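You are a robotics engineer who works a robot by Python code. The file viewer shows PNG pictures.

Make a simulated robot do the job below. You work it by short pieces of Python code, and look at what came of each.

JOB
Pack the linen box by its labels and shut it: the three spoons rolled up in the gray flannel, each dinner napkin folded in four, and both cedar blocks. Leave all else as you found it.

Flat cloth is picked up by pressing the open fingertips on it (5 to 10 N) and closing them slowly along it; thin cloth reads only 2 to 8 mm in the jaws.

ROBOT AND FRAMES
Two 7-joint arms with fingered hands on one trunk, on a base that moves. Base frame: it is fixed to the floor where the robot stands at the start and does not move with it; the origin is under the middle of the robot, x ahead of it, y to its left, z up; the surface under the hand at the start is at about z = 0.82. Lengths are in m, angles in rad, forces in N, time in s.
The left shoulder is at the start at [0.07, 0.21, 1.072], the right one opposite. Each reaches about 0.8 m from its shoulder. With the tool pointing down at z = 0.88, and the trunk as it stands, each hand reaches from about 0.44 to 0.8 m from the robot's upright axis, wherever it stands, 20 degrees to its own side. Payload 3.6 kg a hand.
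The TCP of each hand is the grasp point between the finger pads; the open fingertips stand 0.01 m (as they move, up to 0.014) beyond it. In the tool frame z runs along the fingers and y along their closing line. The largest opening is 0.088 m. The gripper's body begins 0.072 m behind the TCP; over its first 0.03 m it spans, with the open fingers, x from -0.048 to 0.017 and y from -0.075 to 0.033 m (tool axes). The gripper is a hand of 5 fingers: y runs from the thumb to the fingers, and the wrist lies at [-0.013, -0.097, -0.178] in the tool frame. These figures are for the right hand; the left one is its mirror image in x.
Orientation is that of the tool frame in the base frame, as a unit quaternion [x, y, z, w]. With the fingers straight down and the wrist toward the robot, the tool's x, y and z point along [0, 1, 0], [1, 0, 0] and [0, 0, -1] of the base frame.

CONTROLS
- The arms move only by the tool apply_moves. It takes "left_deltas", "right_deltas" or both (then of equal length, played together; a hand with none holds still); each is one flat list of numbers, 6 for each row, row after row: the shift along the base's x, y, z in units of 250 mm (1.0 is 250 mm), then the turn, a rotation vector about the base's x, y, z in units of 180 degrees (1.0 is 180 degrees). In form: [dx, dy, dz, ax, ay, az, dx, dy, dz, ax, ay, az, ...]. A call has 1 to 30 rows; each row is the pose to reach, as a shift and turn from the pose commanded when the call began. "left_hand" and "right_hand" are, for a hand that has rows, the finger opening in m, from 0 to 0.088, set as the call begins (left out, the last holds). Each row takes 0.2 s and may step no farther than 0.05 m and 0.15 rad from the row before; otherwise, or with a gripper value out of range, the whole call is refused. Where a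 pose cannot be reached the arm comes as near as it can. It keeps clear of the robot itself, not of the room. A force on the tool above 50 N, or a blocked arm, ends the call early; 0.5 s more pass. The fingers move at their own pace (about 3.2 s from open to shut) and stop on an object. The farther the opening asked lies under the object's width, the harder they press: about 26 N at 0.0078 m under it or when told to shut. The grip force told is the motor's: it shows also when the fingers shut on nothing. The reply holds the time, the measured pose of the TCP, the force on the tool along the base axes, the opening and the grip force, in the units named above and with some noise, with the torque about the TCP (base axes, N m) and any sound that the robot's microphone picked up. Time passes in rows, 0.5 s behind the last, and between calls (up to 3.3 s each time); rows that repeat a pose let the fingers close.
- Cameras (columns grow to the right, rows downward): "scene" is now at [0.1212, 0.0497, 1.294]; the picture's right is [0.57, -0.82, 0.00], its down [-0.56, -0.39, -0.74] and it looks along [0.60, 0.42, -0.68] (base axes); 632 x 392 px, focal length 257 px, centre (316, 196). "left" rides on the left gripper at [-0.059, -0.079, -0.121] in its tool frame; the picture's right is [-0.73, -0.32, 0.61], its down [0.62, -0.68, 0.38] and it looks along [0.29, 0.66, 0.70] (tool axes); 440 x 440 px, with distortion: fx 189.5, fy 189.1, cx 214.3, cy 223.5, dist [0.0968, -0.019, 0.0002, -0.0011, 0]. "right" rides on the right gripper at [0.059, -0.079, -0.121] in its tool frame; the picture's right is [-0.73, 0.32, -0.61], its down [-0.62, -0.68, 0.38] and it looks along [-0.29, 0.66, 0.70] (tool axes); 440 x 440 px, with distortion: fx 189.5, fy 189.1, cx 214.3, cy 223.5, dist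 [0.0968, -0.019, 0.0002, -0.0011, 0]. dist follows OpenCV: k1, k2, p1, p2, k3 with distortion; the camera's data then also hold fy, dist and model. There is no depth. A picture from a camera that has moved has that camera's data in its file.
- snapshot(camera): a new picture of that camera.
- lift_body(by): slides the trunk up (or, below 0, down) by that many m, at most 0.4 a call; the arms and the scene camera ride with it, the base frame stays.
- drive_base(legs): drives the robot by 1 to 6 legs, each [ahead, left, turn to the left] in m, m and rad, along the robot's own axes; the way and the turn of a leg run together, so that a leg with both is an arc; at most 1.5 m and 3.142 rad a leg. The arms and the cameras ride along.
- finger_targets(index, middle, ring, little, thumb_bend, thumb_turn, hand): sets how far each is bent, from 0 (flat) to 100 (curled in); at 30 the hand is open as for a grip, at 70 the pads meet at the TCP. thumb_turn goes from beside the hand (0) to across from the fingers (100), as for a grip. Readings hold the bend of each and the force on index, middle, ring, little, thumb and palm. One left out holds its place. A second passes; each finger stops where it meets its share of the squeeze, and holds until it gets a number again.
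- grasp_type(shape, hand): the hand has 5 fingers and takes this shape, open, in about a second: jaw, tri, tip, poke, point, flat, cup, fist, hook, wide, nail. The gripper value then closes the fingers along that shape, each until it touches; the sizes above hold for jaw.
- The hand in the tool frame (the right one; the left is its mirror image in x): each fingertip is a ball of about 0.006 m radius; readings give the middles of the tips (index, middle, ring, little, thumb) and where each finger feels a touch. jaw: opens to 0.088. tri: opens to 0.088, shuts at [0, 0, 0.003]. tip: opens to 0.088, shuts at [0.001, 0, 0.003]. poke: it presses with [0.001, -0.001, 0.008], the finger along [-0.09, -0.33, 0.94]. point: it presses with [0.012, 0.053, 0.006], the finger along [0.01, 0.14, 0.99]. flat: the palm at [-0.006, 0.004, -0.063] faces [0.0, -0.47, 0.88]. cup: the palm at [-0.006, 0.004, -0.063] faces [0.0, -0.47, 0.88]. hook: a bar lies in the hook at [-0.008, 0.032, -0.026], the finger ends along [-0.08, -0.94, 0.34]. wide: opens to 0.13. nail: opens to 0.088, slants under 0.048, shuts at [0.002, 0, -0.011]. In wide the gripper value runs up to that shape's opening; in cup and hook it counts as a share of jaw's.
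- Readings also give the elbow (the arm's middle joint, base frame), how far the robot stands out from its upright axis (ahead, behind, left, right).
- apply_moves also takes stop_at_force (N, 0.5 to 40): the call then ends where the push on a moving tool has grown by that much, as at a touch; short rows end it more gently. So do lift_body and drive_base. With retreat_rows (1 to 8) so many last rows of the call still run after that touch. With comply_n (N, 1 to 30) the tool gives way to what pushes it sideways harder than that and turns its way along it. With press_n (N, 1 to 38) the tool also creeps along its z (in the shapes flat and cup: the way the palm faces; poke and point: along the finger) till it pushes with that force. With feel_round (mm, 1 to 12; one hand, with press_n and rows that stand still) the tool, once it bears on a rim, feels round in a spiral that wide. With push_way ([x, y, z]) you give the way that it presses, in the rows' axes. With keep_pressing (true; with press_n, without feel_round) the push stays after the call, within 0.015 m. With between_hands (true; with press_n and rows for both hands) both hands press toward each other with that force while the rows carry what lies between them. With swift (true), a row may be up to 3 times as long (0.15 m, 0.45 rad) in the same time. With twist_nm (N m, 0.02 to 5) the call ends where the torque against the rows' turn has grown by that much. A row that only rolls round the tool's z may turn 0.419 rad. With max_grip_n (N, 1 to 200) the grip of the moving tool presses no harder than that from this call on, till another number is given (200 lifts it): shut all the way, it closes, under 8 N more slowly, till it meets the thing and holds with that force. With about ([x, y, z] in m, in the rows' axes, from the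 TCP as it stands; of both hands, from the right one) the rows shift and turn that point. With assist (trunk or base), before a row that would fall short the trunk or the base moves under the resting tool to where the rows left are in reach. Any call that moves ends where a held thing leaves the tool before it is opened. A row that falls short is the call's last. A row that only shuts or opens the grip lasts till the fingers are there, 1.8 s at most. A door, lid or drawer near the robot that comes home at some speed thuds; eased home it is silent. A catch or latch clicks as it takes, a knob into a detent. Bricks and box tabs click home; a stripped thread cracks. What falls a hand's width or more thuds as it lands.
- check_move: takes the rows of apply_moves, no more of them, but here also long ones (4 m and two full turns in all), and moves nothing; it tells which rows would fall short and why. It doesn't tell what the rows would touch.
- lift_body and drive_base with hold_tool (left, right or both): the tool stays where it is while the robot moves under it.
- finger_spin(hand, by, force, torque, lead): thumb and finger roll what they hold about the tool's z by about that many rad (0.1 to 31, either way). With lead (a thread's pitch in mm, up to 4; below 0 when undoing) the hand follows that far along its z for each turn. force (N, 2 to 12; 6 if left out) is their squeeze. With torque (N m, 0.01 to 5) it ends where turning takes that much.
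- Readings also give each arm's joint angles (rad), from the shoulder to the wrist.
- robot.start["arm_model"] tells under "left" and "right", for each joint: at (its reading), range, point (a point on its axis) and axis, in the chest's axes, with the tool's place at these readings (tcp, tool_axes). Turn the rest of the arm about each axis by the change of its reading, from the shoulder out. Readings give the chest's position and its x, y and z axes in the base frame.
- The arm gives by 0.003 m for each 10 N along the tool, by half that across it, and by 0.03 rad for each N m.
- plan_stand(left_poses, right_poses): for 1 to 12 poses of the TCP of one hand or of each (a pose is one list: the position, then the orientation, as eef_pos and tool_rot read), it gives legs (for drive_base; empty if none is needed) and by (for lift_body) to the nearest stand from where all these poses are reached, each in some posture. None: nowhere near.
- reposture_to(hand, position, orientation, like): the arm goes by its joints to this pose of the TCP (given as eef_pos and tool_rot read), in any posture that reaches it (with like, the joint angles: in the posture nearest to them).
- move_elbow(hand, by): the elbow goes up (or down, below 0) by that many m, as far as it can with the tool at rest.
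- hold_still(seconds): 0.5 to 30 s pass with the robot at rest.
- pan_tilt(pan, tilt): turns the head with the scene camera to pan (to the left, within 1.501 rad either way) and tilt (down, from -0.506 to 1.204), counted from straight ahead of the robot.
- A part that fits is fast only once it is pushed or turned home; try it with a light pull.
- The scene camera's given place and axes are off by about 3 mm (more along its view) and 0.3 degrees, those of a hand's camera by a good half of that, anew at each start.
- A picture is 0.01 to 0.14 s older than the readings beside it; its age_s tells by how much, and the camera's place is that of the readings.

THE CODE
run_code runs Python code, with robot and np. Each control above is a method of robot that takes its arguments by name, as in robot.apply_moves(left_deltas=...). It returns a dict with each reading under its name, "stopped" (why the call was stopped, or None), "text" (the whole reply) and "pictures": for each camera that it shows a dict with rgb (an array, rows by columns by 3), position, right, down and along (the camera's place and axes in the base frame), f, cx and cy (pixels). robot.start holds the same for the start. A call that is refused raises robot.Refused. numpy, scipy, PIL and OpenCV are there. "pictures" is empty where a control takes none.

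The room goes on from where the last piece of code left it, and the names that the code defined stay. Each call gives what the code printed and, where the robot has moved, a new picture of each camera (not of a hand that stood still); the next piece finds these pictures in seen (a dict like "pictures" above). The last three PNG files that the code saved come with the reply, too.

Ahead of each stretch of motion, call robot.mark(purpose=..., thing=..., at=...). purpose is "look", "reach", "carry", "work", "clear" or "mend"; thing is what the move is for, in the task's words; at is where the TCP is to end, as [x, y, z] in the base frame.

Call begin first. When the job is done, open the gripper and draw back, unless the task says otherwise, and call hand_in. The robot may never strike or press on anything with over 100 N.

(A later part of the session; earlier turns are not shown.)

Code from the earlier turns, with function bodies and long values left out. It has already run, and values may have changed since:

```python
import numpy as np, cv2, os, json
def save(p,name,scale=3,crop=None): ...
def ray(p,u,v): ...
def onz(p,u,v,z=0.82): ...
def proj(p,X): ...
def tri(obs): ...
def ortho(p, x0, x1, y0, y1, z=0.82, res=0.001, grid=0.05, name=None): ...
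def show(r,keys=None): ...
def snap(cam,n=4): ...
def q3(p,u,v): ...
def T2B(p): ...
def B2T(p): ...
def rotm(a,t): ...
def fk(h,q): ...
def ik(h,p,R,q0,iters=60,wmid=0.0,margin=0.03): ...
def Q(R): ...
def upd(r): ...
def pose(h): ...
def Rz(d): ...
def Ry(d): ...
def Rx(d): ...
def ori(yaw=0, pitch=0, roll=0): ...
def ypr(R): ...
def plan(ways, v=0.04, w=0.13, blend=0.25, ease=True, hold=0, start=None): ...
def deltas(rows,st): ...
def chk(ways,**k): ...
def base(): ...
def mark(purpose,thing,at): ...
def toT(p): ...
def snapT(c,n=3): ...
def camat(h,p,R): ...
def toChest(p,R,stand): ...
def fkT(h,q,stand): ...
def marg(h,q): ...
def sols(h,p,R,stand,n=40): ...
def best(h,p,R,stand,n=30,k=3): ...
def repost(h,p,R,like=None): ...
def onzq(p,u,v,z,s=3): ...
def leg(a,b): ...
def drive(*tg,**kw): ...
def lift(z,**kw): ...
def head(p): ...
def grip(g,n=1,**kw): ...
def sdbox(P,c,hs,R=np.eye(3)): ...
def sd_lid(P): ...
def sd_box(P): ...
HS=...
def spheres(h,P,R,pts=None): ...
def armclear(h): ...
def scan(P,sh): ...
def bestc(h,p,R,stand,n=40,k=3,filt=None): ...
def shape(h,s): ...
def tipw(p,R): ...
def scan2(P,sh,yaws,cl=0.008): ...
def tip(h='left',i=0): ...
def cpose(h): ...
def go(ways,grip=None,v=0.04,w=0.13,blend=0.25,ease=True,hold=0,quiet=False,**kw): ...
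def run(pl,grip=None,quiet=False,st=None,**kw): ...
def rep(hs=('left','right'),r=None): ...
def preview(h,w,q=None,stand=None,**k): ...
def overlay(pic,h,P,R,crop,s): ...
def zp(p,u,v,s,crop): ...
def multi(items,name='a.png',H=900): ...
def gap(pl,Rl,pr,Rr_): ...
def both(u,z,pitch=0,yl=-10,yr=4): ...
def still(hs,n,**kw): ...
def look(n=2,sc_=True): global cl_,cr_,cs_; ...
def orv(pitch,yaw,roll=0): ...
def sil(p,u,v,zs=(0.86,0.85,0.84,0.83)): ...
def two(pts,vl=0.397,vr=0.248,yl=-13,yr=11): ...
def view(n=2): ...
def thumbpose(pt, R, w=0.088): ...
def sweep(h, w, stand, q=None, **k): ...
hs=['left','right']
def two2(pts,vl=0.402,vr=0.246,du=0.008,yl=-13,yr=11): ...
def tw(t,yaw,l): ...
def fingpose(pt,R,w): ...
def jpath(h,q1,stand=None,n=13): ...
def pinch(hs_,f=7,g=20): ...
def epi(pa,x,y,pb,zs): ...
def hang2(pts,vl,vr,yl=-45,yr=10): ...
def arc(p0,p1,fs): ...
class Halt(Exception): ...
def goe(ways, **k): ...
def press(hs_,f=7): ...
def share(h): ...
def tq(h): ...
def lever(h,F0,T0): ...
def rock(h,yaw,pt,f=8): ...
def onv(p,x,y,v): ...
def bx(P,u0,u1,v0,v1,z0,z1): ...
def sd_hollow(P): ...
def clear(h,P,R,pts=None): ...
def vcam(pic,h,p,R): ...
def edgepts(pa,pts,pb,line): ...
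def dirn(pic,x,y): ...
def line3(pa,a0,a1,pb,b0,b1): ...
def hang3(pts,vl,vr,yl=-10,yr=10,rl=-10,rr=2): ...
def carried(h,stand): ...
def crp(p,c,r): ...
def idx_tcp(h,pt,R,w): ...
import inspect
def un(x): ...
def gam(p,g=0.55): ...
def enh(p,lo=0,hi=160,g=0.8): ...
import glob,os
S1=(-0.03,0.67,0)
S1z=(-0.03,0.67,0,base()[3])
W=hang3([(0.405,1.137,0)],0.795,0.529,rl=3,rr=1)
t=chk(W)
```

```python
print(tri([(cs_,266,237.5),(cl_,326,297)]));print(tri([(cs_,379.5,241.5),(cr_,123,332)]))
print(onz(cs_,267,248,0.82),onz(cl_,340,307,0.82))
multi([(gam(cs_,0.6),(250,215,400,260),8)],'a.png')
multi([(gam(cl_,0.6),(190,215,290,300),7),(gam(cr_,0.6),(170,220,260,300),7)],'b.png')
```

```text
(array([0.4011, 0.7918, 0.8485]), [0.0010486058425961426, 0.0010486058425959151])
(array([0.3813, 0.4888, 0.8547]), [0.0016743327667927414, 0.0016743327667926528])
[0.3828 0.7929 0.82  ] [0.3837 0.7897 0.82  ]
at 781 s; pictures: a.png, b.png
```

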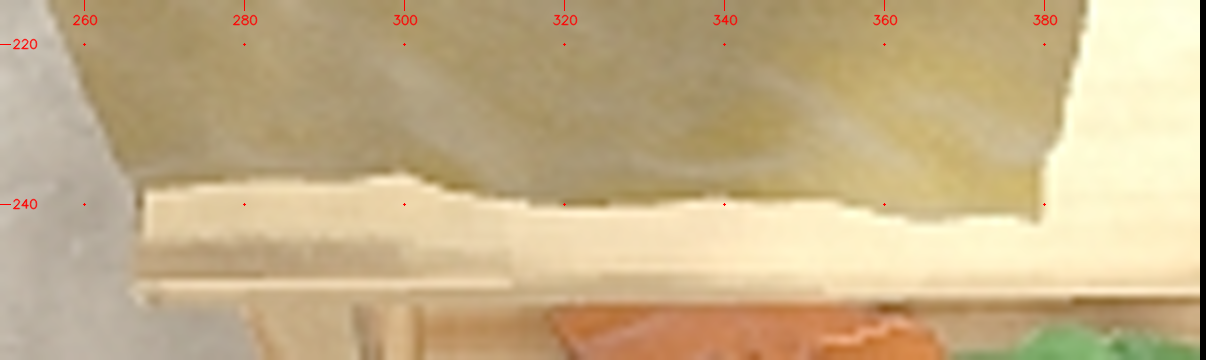

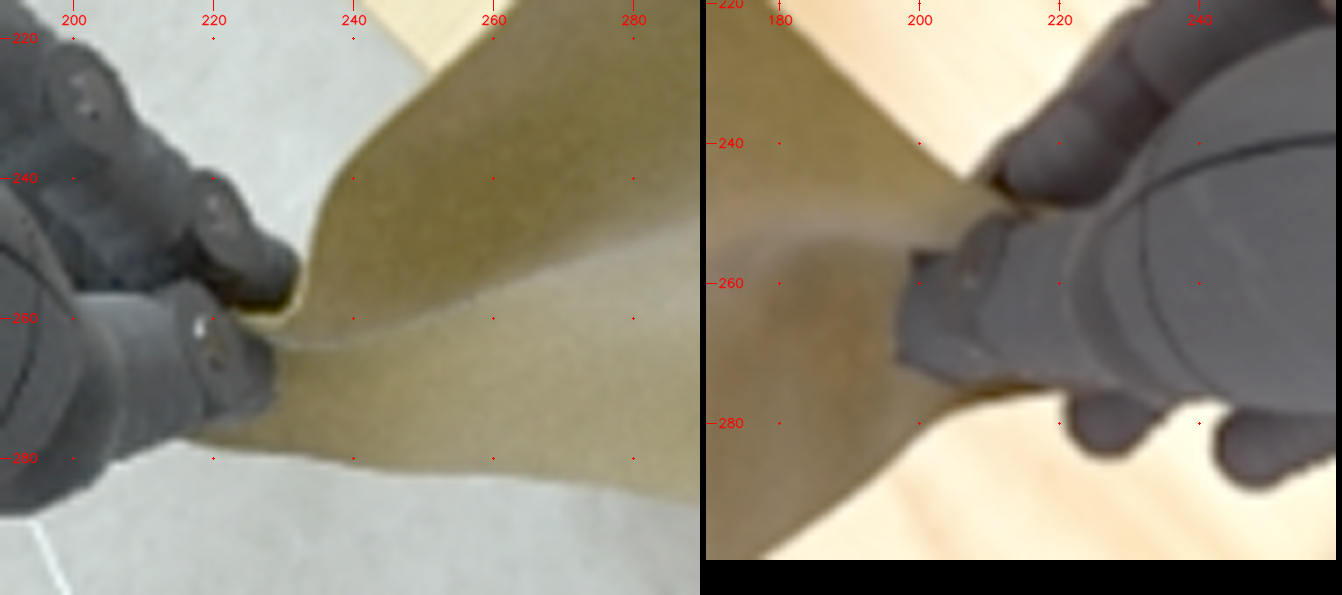

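```python
pts=[(0.43,1.122,0,0.815),(0.455,1.098,0,0.814),(0.49,1.065,2,0.811),(0.60,0.96,5,0.805),(0.645,0.963,5,0.803)]
W={'left':[((x[0],x[3],x[1]),orv(x[2],-10,3)) for x in pts],'right':[((x[0],x[3]-0.276,x[1]),orv(x[2],10,1)) for x in pts]}
t=chk(W,v=0.02)
if 'every row' in t:
    mark('work','yellow dinner napkin',W['left'][-1][0])
    r=go(W,v=[0.012,0.015,0.02,0.022,0.015])
    look(3)
    c=(0.54,0.66,0.86)
    multi([(gam(cs_,0.7),crp(cs_,c,105),4.4)],'a.png')
    multi([(gam(cl_,0.7),(160,120,440,440),2.3),(gam(cr_,0.7),(0,120,280,440),2.3)],'b.png')
```

```text
every row is in reach
left fingertips at the last pose, as now bent (base frame): [[0.549, 0.864, 0.96], [0.55, 0.881, 0.959], [0.549, 0.894, 0.963], [0.553, 0.906, 0.974], [0.546, 0.872, 0.961]]
right fingertips at the last pose, as now bent (base frame): [[0.584, 0.6, 0.959], [0.583, 0.588, 0.96], [0.585, 0.574, 0.962], [0.592, 0.563, 0.973], [0.577, 0.596, 0.96]]
t 785.6 stopped None 
left [0.6456 0.8031 0.9623] ypr [-10.2   5.    2. ] F [-0.6 -1.   0.7] w 0.0 gf 12.3 ff [0.0, 0.0, 0.0, 0.0, 0.1, 0.1] q [1.53, 0.41, -1.99, 1.12, 1.29, -0.72, 0.77] el [0.34 0.97 1.26]
right [0.6448 0.5276 0.962 ] ypr [9.9 5.1 1.6] F [0.4 2.2 0. ] w 0.0 gf 11.9 ff [0.0, 0.0, 0.0, 0.0, 0.0, 0.0] q [1.42, 0.44, -1.78, 1.1, 1.24, -0.78, 0.68] el [0.33 0.35 1.23]
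at 786 s; pictures: scene, right, left, a.png, b.png
```

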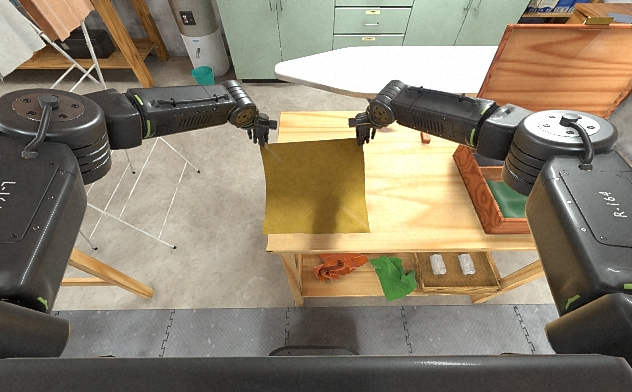

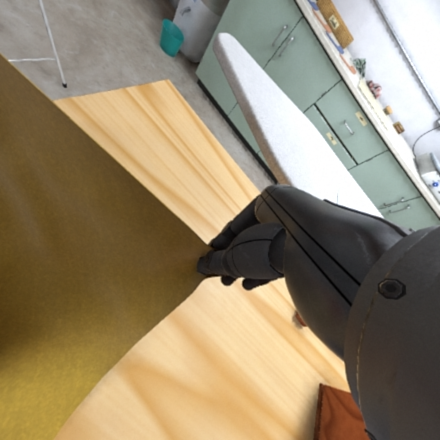

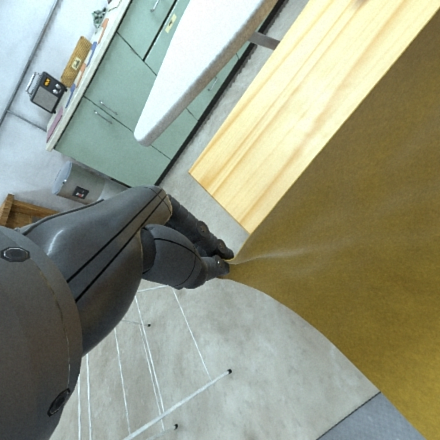

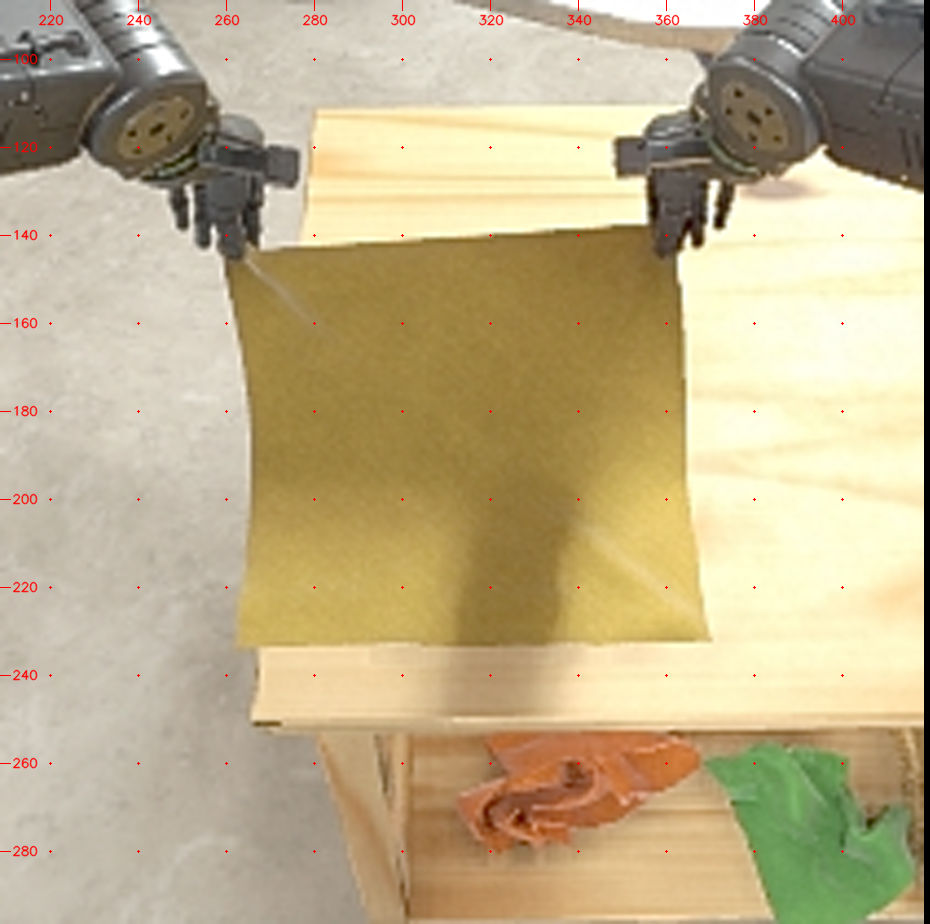

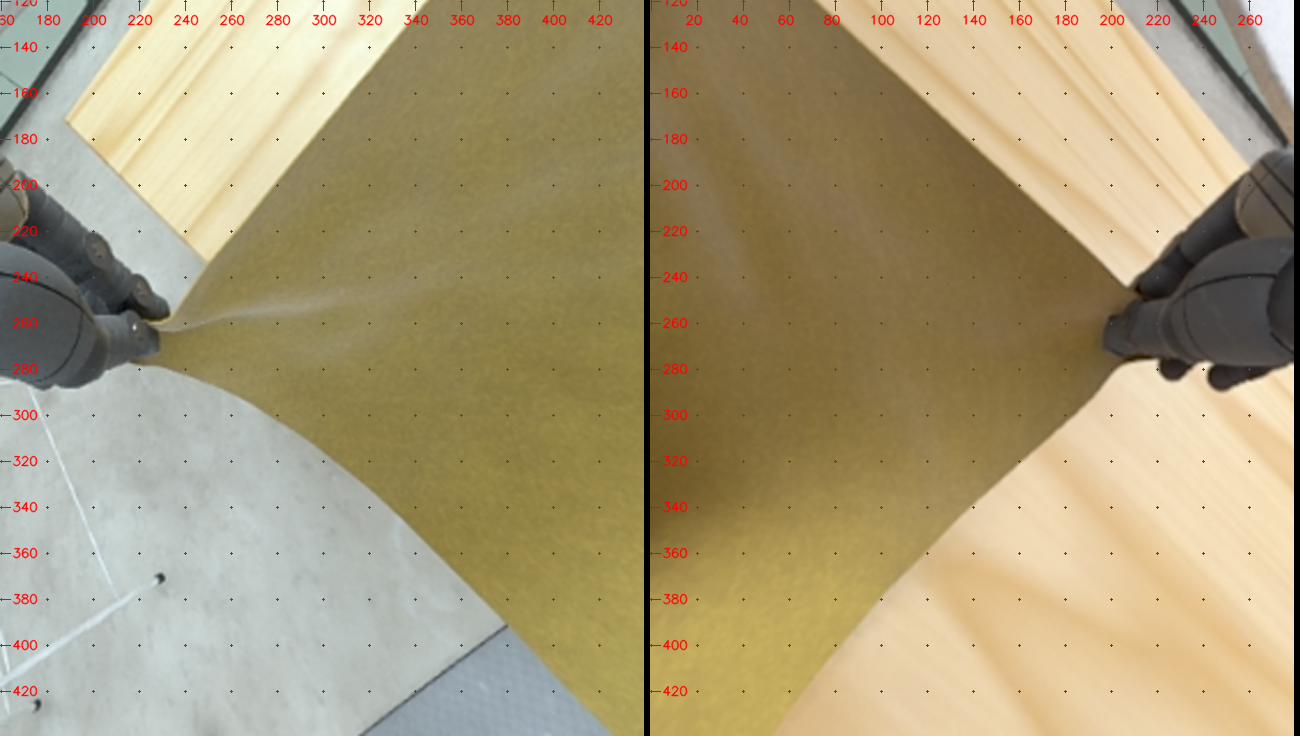

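```python
for px in ((262.7,233.5),(370,232),(267.5,234),(265.5,205),(364.5,200),(267,248)): print(px,onz(cs_,*px,0.821).round(4))
multi([(cs_,(250,195,290,255),12),(cs_,(345,195,385,255),12)],'a.png')
print(onz(cl_,249,233,0.82),onz(cl_,187,171,0.82))
```

```text
(262.7, 233.5) [0.4279 0.8091 0.821 ]
(370, 232) [0.4278 0.5037 0.821 ]
(267.5, 234) [0.4261 0.7954 0.821 ]
(265.5, 205) [0.5238 0.8103 0.821 ]
(364.5, 200) [0.5373 0.506  0.821 ]
(267, 248) [0.3838 0.7929 0.821 ]
[0.7287 0.7925 0.82  ] [0.9771 0.7941 0.82  ]
at 786 s; pictures: a.png
```

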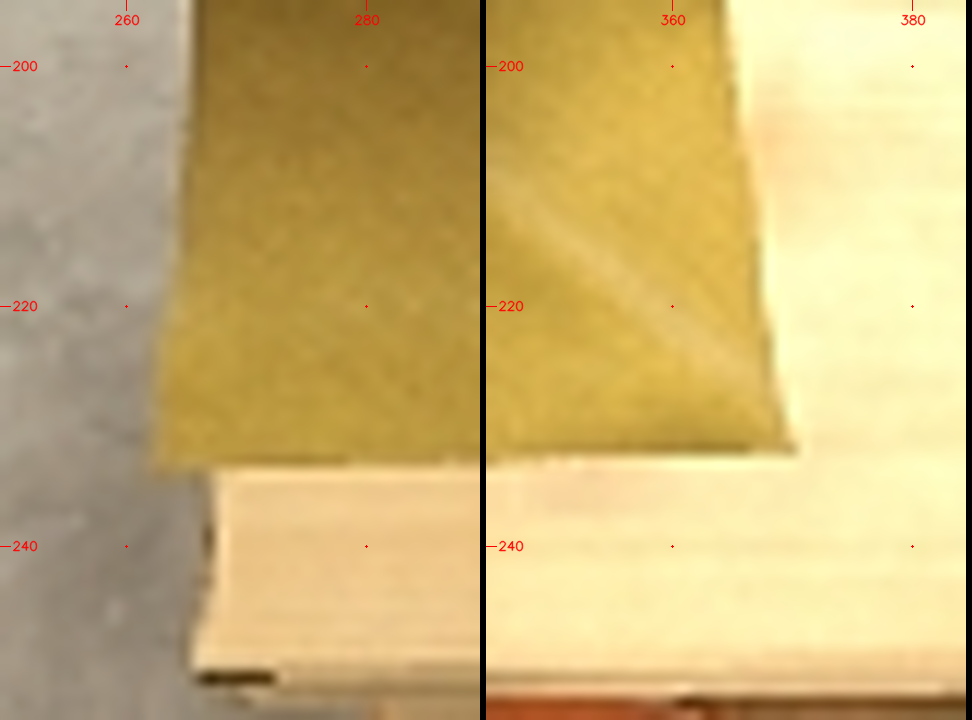

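```python
pts=[(0.652,0.964,5,0.814),(0.61,0.958,0,0.811),(0.55,0.945,-8,0.808),(0.50,0.91,-16,0.807)]
W={'left':[((x[0]-0.003*i/3,x[3],x[1]),orv(x[2],-10,3)) for i,x in enumerate(pts)],'right':[((x[0]+0.003*i/3,x[3]-0.275,x[1]),orv(x[2],10,1)) for i,x in enumerate(pts)]}
t=chk(W,v=0.02)
if 'every row' in t:
    mark('work','yellow dinner napkin',W['left'][-1][0])
    r=go(W,v=[0.007,0.02,0.02,0.018])
    look(3)
    c=(0.5,0.66,0.84)
    multi([(gam(cs_,0.7),crp(cs_,c,85),5.4)],'a.png')
    multi([(gam(cl_,0.7),(160,120,440,440),2.3),(gam(cr_,0.7),(0,120,280,440),2.3)],'b.png')
```

```text
every row is in reach
left fingertips at the last pose, as now bent (base frame): [[0.403, 0.851, 0.907], [0.404, 0.868, 0.908], [0.401, 0.881, 0.911], [0.401, 0.893, 0.924], [0.399, 0.859, 0.908]]
right fingertips at the last pose, as now bent (base frame): [[0.445, 0.588, 0.908], [0.443, 0.577, 0.908], [0.444, 0.563, 0.911], [0.446, 0.55, 0.923], [0.438, 0.585, 0.907]]
t 788.5 stopped None 
left [0.4968 0.8065 0.9109] ypr [ -8.5 -15.9   5.8] F [ 1.   0.2 -0.5] w 0.0 gf 11.3 ff [0.0, 0.0, 0.0, 0.0, 0.0, 0.0] q [1.32, 0.75, -2.05, 1.94, 0.04, -1.07, 1.74] el [0.28 1.06 1.21]
right [0.5029 0.532  0.9099] ypr [  9.9 -16.   -1.7] F [1.3 1.3 0.9] w 0.0 gf 11.9 ff [0.0, 0.0, 0.1, 0.1, 0.0, 0.1] q [1.17, 0.78, -1.85, 1.9, 0.03, -0.98, 1.62] el [0.26 0.26 1.18]
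at 789 s; pictures: scene, right, left, a.png, b.png
```

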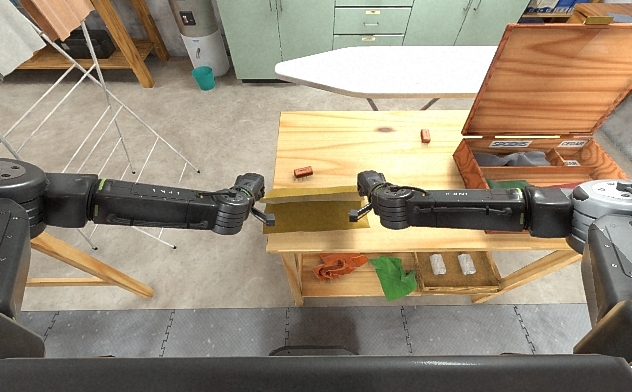

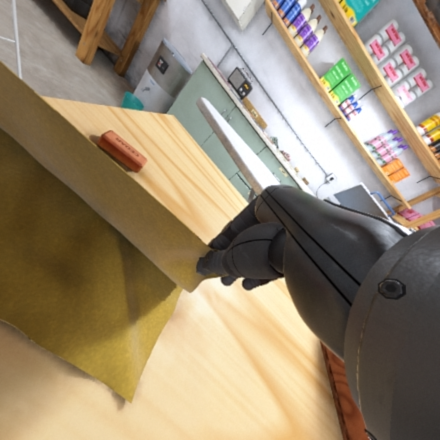

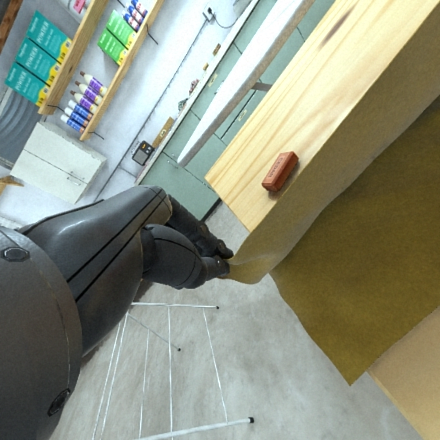

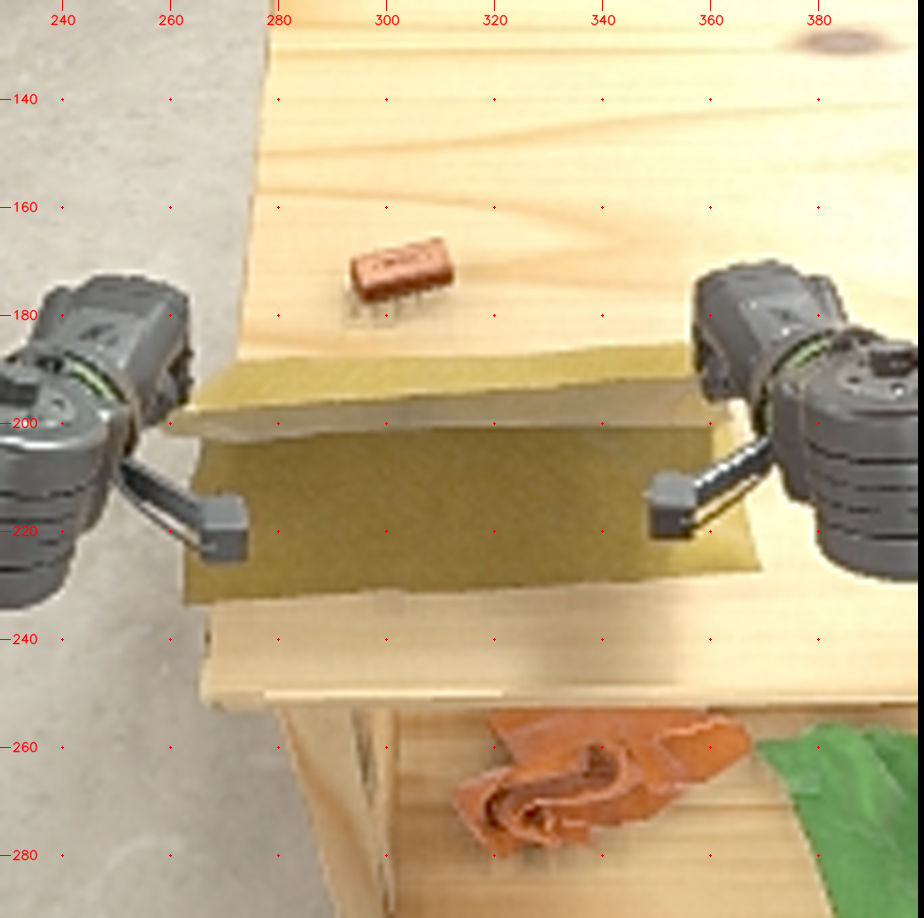

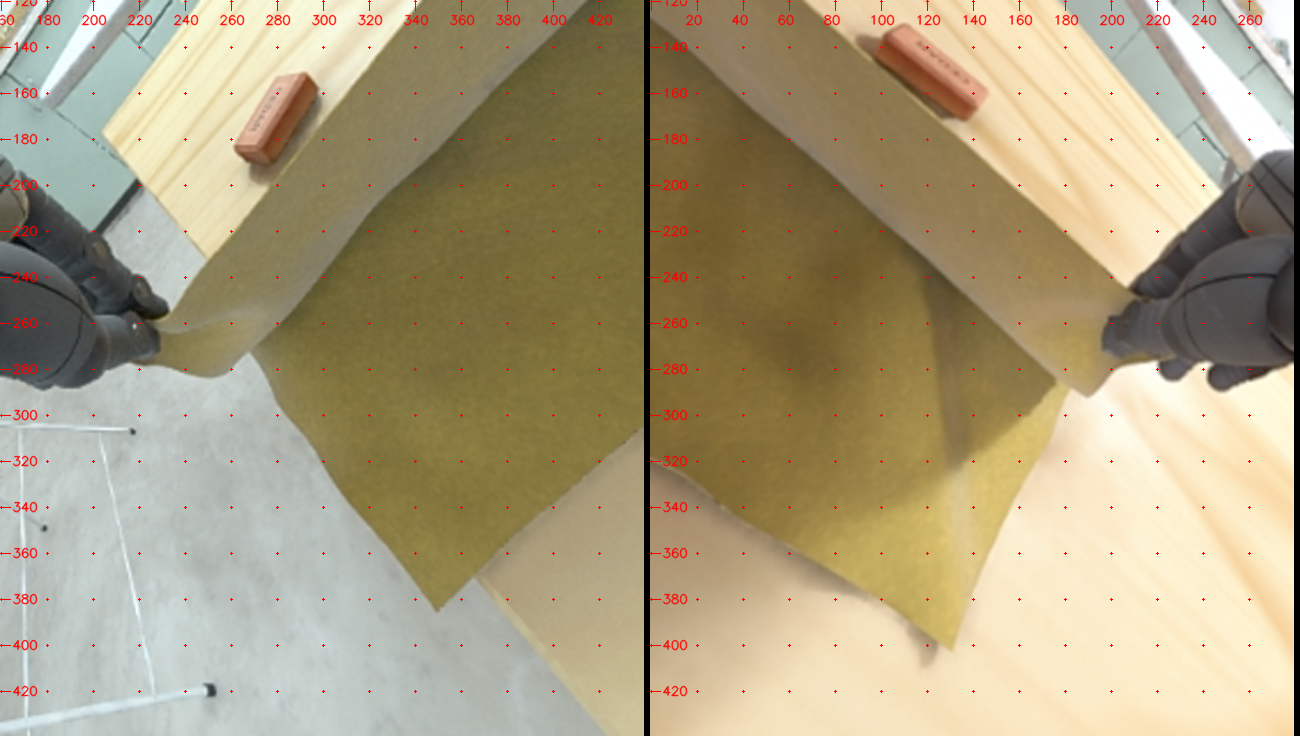

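```python
hl=tri([(cs_,262.7,233.5),(cl_,350,385)])[0];hr=tri([(cs_,369.5,227.3),(cr_,130.5,402)])[0]
print(hl,hr,onz(cl_,350,385,0.82),onz(cr_,130.5,402,0.825),onz(cl_,366,369,0.82))
pts=[(0.476,0.868,-22),(0.467,0.846,-24)]
W={'left':[((x[0]-0.011,0.805,x[1]),orv(x[2],-10,3)) for x in pts],'right':[((x[0]+0.007,0.530,x[1]),orv(x[2],10,1)) for x in pts]}
t=chk(W,v=0.015)
for h in W:
    C,rad=spheres(h,np.array(W[h][-1][0]),W[h][-1][1]);print(h,(C[:,2]-rad).min())
if 'every row' in t:
    mark('work','yellow dinner napkin',W['left'][-1][0])
    r=go(W,v=[0.015,0.01],stop_at_force=8)
    look(3)
    c=(0.5,0.66,0.84)
    multi([(gam(cs_,0.7),crp(cs_,c,85),5.4)],'a.png')
    multi([(gam(cl_,0.7),(160,120,440,440),2.3),(gam(cr_,0.7),(0,120,280,440),2.3)],'b.png')
```

```text
[0.4268 0.8082 0.82  ] [0.4358 0.5053 0.8351] [0.4265 0.8072 0.82  ] [0.44   0.4997 0.825 ] [0.4279 0.7923 0.82  ]
every row is in reach
left fingertips at the last pose, as now bent (base frame): [[0.363, 0.845, 0.842], [0.364, 0.862, 0.843], [0.361, 0.875, 0.847], [0.359, 0.886, 0.859], [0.359, 0.853, 0.842]]
right fingertips at the last pose, as now bent (base frame): [[0.416, 0.584, 0.844], [0.415, 0.572, 0.844], [0.416, 0.557, 0.847], [0.417, 0.545, 0.858], [0.41, 0.579, 0.842]]
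left 0.828386622411155
right 0.828386622411155
t 792.3 stopped None 
left [0.4554 0.805  0.8458] ypr [ -8.1 -23.9   6.9] F [ 0.8 -1.3  0.1] w 0.0 gf 12.1 ff [0.1, 0.1, 0.1, 0.0, 0.1, 0.1] q [1.08, 0.7, -2.09, 1.86, -0.37, -1.19, 1.93] el [0.26 1.05 1.15]
right [0.4736 0.5296 0.8457] ypr [  9.5 -23.3  -3.1] F [1.1 2.5 1.2] w 0.0 gf 12.9 ff [0.0, 0.0, 0.0, 0.0, 0.0, 0.0] q [0.94, 0.74, -1.86, 1.8, -0.38, -1.02, 1.83] el [0.23 0.27 1.13]
at 792 s; pictures: scene, right, left, a.png, b.png
```

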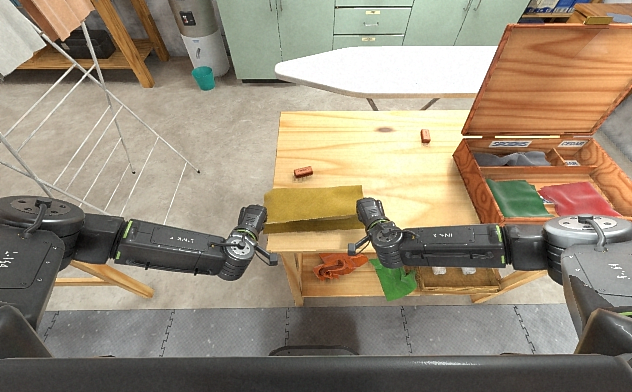

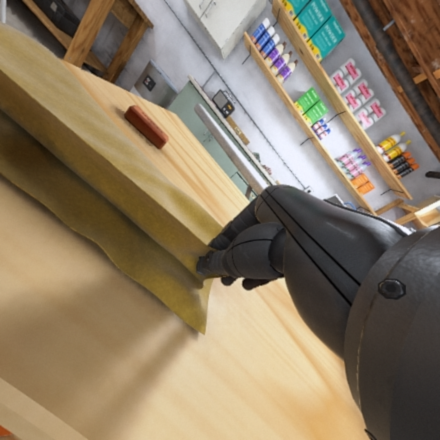

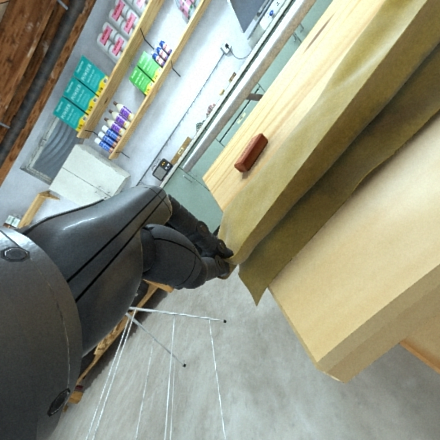

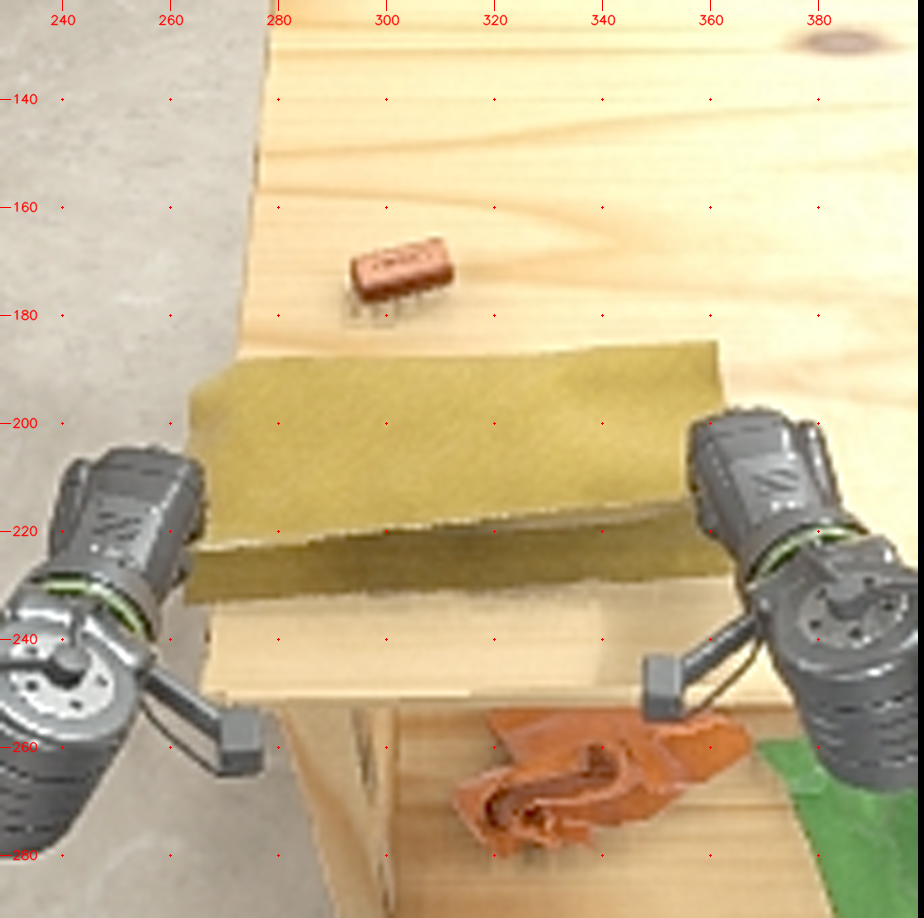

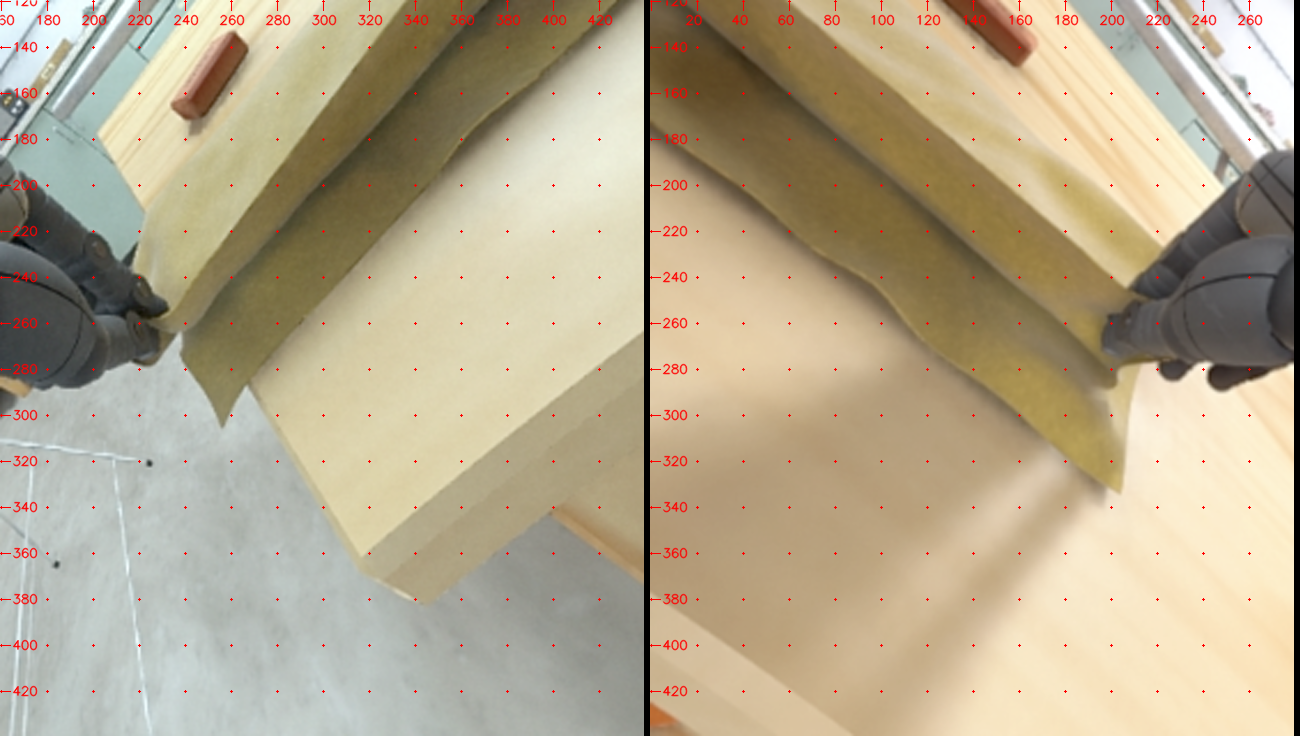

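```python
pl_,Rl_=cpose('left');pr_,Rr_=cpose('right')
W={'left':[(pl_+[-0.004,0,0],Rl_),(pl_+[-0.04,0,0.0],Rl_),(pl_+[-0.055,0.01,0.045],Rl_)],'right':[(pr_+[-0.004,0,0],Rr_),(pr_+[-0.045,0,0.0],Rr_),(pr_+[-0.06,-0.01,0.045],Rr_)]}
t=chk(W,v=0.015)
if 'every row' in t:
    mark('clear','yellow dinner napkin',W['left'][-1][0])
    r=goe(W,grip={'left':0.03,'right':0.03},v=[0.001,0.013,0.02])
    look(3)
    c=(0.5,0.66,0.84)
    multi([(gam(cs_,0.7),crp(cs_,c,85),5.4)],'a.png')
    multi([(gam(cl_,0.7),(160,120,440,440),2.3),(gam(cr_,0.7),(0,120,280,440),2.3)],'b.png')
```

```text
every row is in reach
left fingertips at the last pose, as now bent (base frame): [[0.307, 0.849, 0.887], [0.308, 0.866, 0.888], [0.305, 0.878, 0.892], [0.303, 0.89, 0.904], [0.303, 0.857, 0.887]]
right fingertips at the last pose, as now bent (base frame): [[0.358, 0.567, 0.89], [0.356, 0.555, 0.889], [0.357, 0.54, 0.892], [0.358, 0.528, 0.903], [0.351, 0.562, 0.887]]
t 795.8 stopped None 
left [0.4008 0.8155 0.8906] ypr [ -8.1 -23.8   6.8] F [ 0.8  1.  -0.8] w 0.0304 gf 0.1 ff [0.0, 0.0, 0.0, 0.1, 0.0, 0.0] q [0.95, 0.89, -1.94, 2.16, -0.43, -1.29, 1.74] el [0.21 1.1  1.14]
right [0.4136 0.5195 0.8906] ypr [  9.5 -23.2  -3.1] F [1.3 0.6 0.9] w 0.0315 gf 0.2 ff [0.0, 0.0, 0.0, 0.0, 0.0, 0.0] q [0.95, 0.89, -1.89, 2.12, -0.4, -1.18, 1.77] el [0.21 0.23 1.15]
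at 796 s; pictures: scene, right, left, a.png, b.png
```

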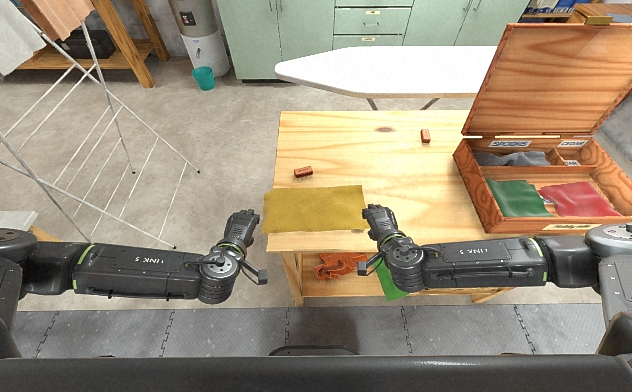

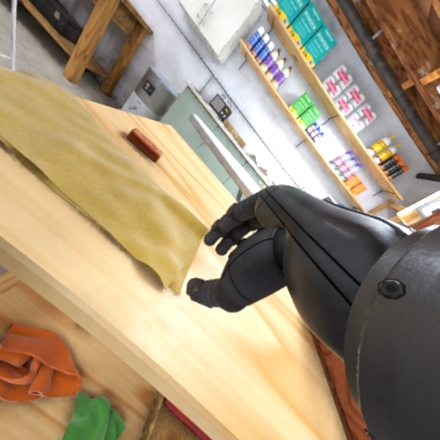

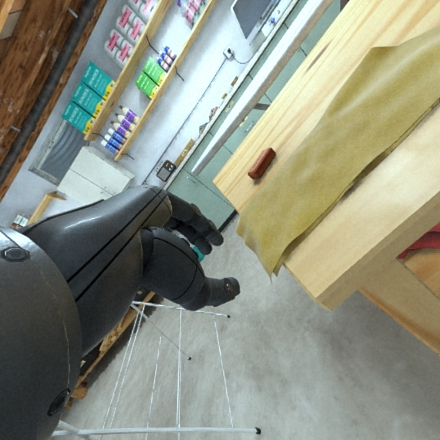

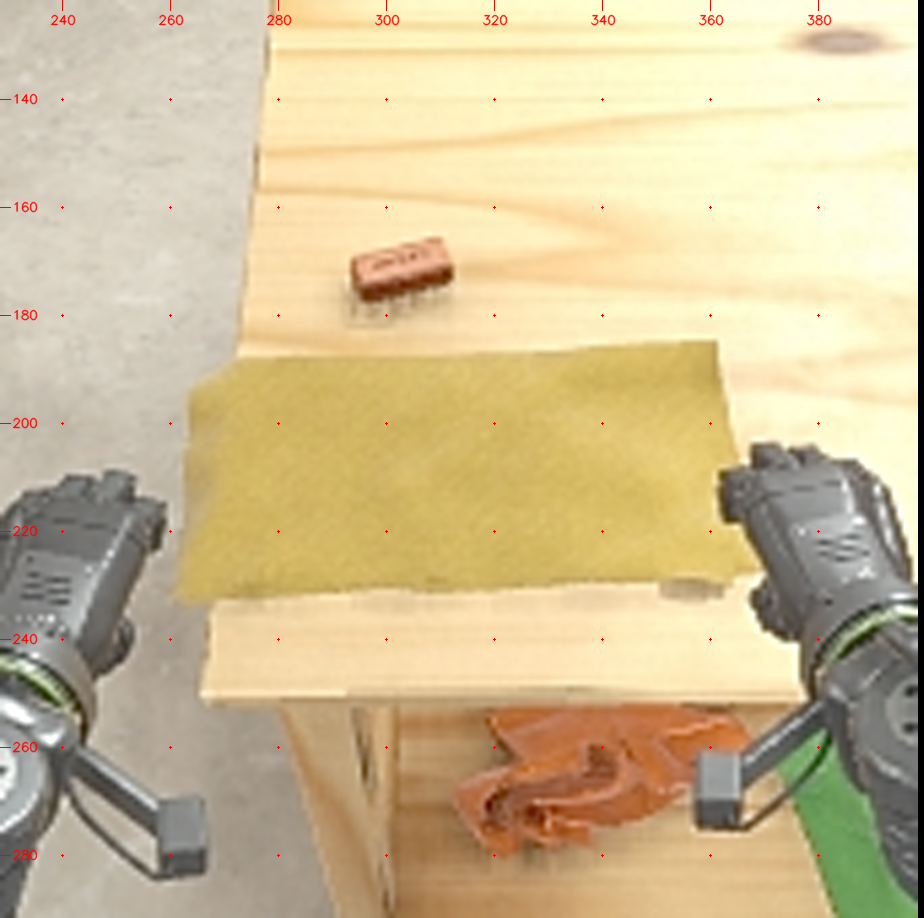

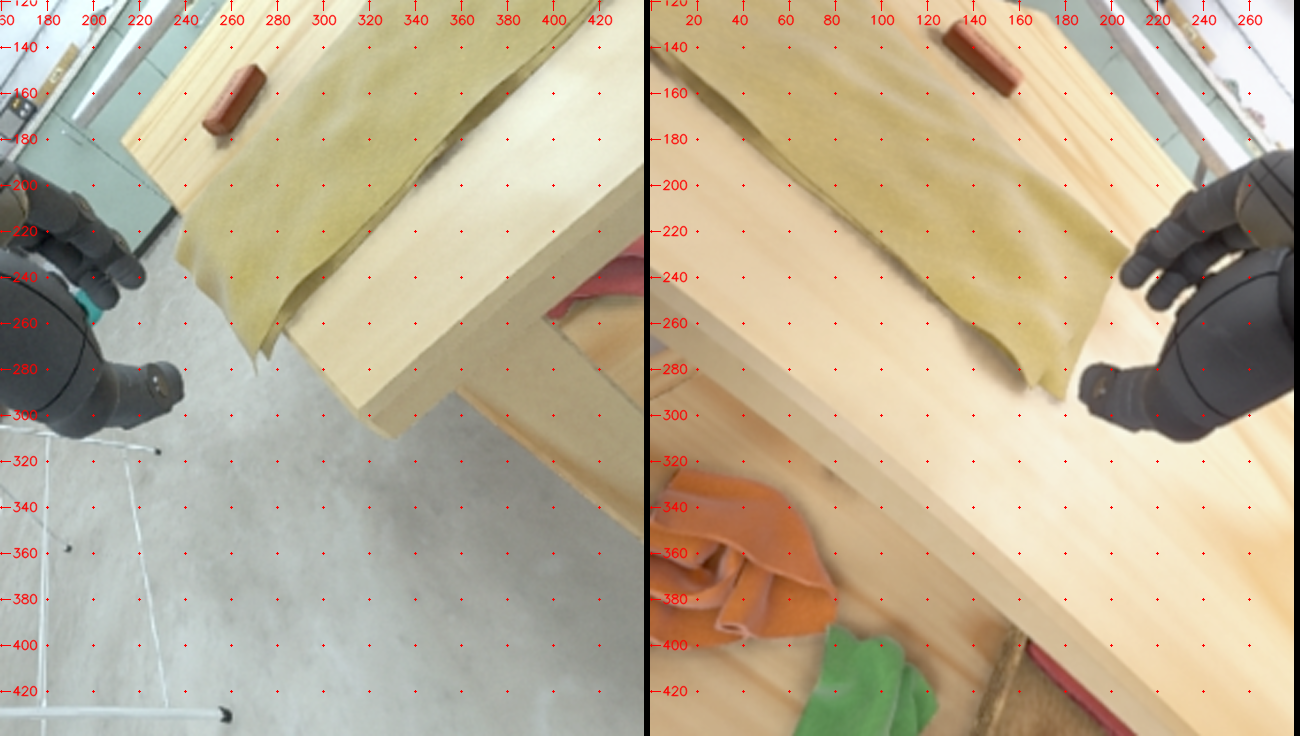

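```python
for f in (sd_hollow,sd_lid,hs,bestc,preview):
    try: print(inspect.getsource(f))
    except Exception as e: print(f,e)
print(np.round(HS,3))
look(6)
multi([(cs_,(290,160,316,184),24),(cs_,(412,122,438,150),22)],'a.png')
multi([(cl_,(235,135,290,190),10),(cr_,(115,115,175,175),10)],'b.png')
print(os.listdir('pics')[:10],len(os.listdir('pics')))
```

```text
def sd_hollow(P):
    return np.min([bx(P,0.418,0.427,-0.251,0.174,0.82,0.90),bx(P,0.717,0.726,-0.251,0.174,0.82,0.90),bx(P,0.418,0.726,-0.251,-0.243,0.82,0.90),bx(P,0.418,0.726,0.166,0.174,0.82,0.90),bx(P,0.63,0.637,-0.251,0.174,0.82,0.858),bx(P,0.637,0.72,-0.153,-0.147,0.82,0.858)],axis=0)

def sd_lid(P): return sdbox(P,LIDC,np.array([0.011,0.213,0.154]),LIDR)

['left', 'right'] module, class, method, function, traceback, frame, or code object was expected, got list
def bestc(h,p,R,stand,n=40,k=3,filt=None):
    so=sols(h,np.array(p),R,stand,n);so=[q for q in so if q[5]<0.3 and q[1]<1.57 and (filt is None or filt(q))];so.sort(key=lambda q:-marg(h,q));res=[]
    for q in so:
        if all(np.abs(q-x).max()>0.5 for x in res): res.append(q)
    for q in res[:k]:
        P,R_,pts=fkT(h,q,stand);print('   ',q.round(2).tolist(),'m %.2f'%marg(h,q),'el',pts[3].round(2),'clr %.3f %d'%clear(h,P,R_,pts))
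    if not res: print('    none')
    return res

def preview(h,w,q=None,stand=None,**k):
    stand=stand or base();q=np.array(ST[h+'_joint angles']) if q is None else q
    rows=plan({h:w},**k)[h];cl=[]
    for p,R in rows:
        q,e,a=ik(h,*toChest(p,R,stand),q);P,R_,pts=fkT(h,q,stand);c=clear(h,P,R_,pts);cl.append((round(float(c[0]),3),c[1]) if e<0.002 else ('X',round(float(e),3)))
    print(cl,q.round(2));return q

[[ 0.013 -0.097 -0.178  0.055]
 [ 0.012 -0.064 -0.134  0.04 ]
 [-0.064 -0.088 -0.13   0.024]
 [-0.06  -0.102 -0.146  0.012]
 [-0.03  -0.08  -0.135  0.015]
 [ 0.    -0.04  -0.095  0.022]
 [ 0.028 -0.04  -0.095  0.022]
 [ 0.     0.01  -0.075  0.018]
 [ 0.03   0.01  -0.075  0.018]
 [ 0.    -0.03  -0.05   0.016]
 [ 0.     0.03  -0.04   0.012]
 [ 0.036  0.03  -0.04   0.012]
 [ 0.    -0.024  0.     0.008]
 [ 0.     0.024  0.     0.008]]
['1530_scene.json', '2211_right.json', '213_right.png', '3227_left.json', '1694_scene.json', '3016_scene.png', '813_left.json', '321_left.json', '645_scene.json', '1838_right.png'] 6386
at 796 s; pictures: a.png, b.png
```

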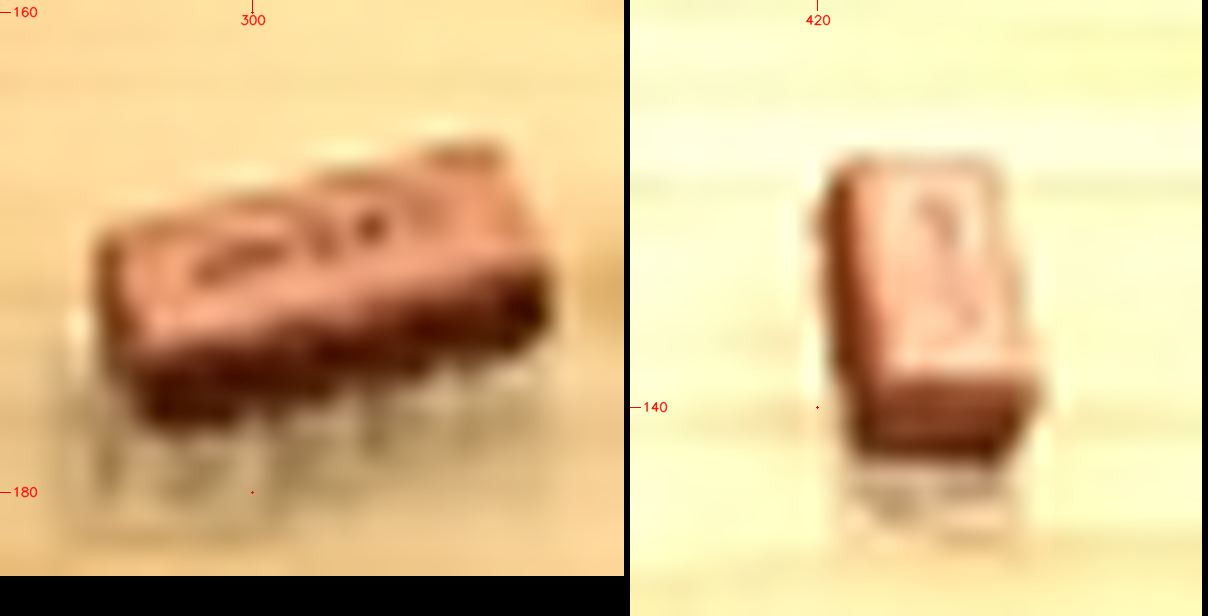

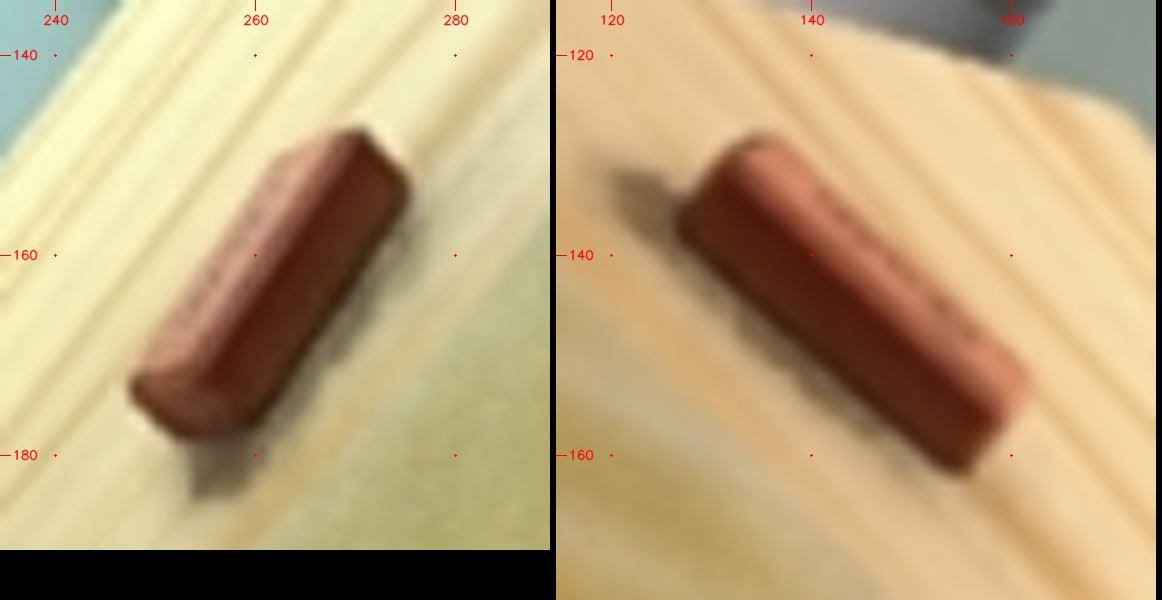

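```python
for nm,ob in dict(tnr=[(cs_,312.3,170.7),(cl_,270.3,147.3),(cr_,159.5,156)],bnr=[(cs_,312,173.8),(cl_,275.5,153.5),(cr_,155,162.5)],bnl=[(cs_,295.8,177.3),(cl_,260,177),(cr_,126.5,137)],tnl=[(cs_,295,174.5),(cl_,255,171),(cr_,132,130)],tfl=[(cs_,293.5,169.3),(cl_,247.3,172.5)],tfr=[(cs_,310.3,165.5),(cr_,162,152)]).items():
    X,e=tri(ob);print(nm,X.round(4),np.round(e,4))
print([onz(cs_,*p,0.836).round(4) for p in ((293.5,169.3),(310.3,165.5),(312.3,170.7),(295,174.5))])
print([onz(cs_,*p,0.836).round(4) for p in ((421.3,129.7),(428,129.7),(430,139),(422.8,139))])
multi([(cs_,(440,120,632,240),6)],'a.png')
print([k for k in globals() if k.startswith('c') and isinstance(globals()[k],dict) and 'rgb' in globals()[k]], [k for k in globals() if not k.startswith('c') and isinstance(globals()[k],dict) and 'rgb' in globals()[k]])
```

```text
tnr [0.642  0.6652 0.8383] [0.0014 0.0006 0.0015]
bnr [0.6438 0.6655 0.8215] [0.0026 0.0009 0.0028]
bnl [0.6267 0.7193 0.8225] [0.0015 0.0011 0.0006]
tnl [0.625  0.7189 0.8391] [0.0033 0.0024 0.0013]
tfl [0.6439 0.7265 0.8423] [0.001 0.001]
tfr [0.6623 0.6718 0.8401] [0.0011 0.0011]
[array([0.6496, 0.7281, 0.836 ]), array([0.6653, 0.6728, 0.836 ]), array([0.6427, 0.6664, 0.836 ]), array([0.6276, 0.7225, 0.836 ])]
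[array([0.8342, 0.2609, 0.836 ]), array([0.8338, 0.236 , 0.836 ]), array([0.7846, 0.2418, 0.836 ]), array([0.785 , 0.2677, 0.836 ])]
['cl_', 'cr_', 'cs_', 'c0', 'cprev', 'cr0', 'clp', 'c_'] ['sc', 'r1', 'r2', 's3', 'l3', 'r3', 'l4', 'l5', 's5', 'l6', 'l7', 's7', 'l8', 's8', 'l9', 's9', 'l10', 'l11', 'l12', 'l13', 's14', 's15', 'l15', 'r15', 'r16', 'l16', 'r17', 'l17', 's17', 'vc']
at 796 s; pictures: a.png
```

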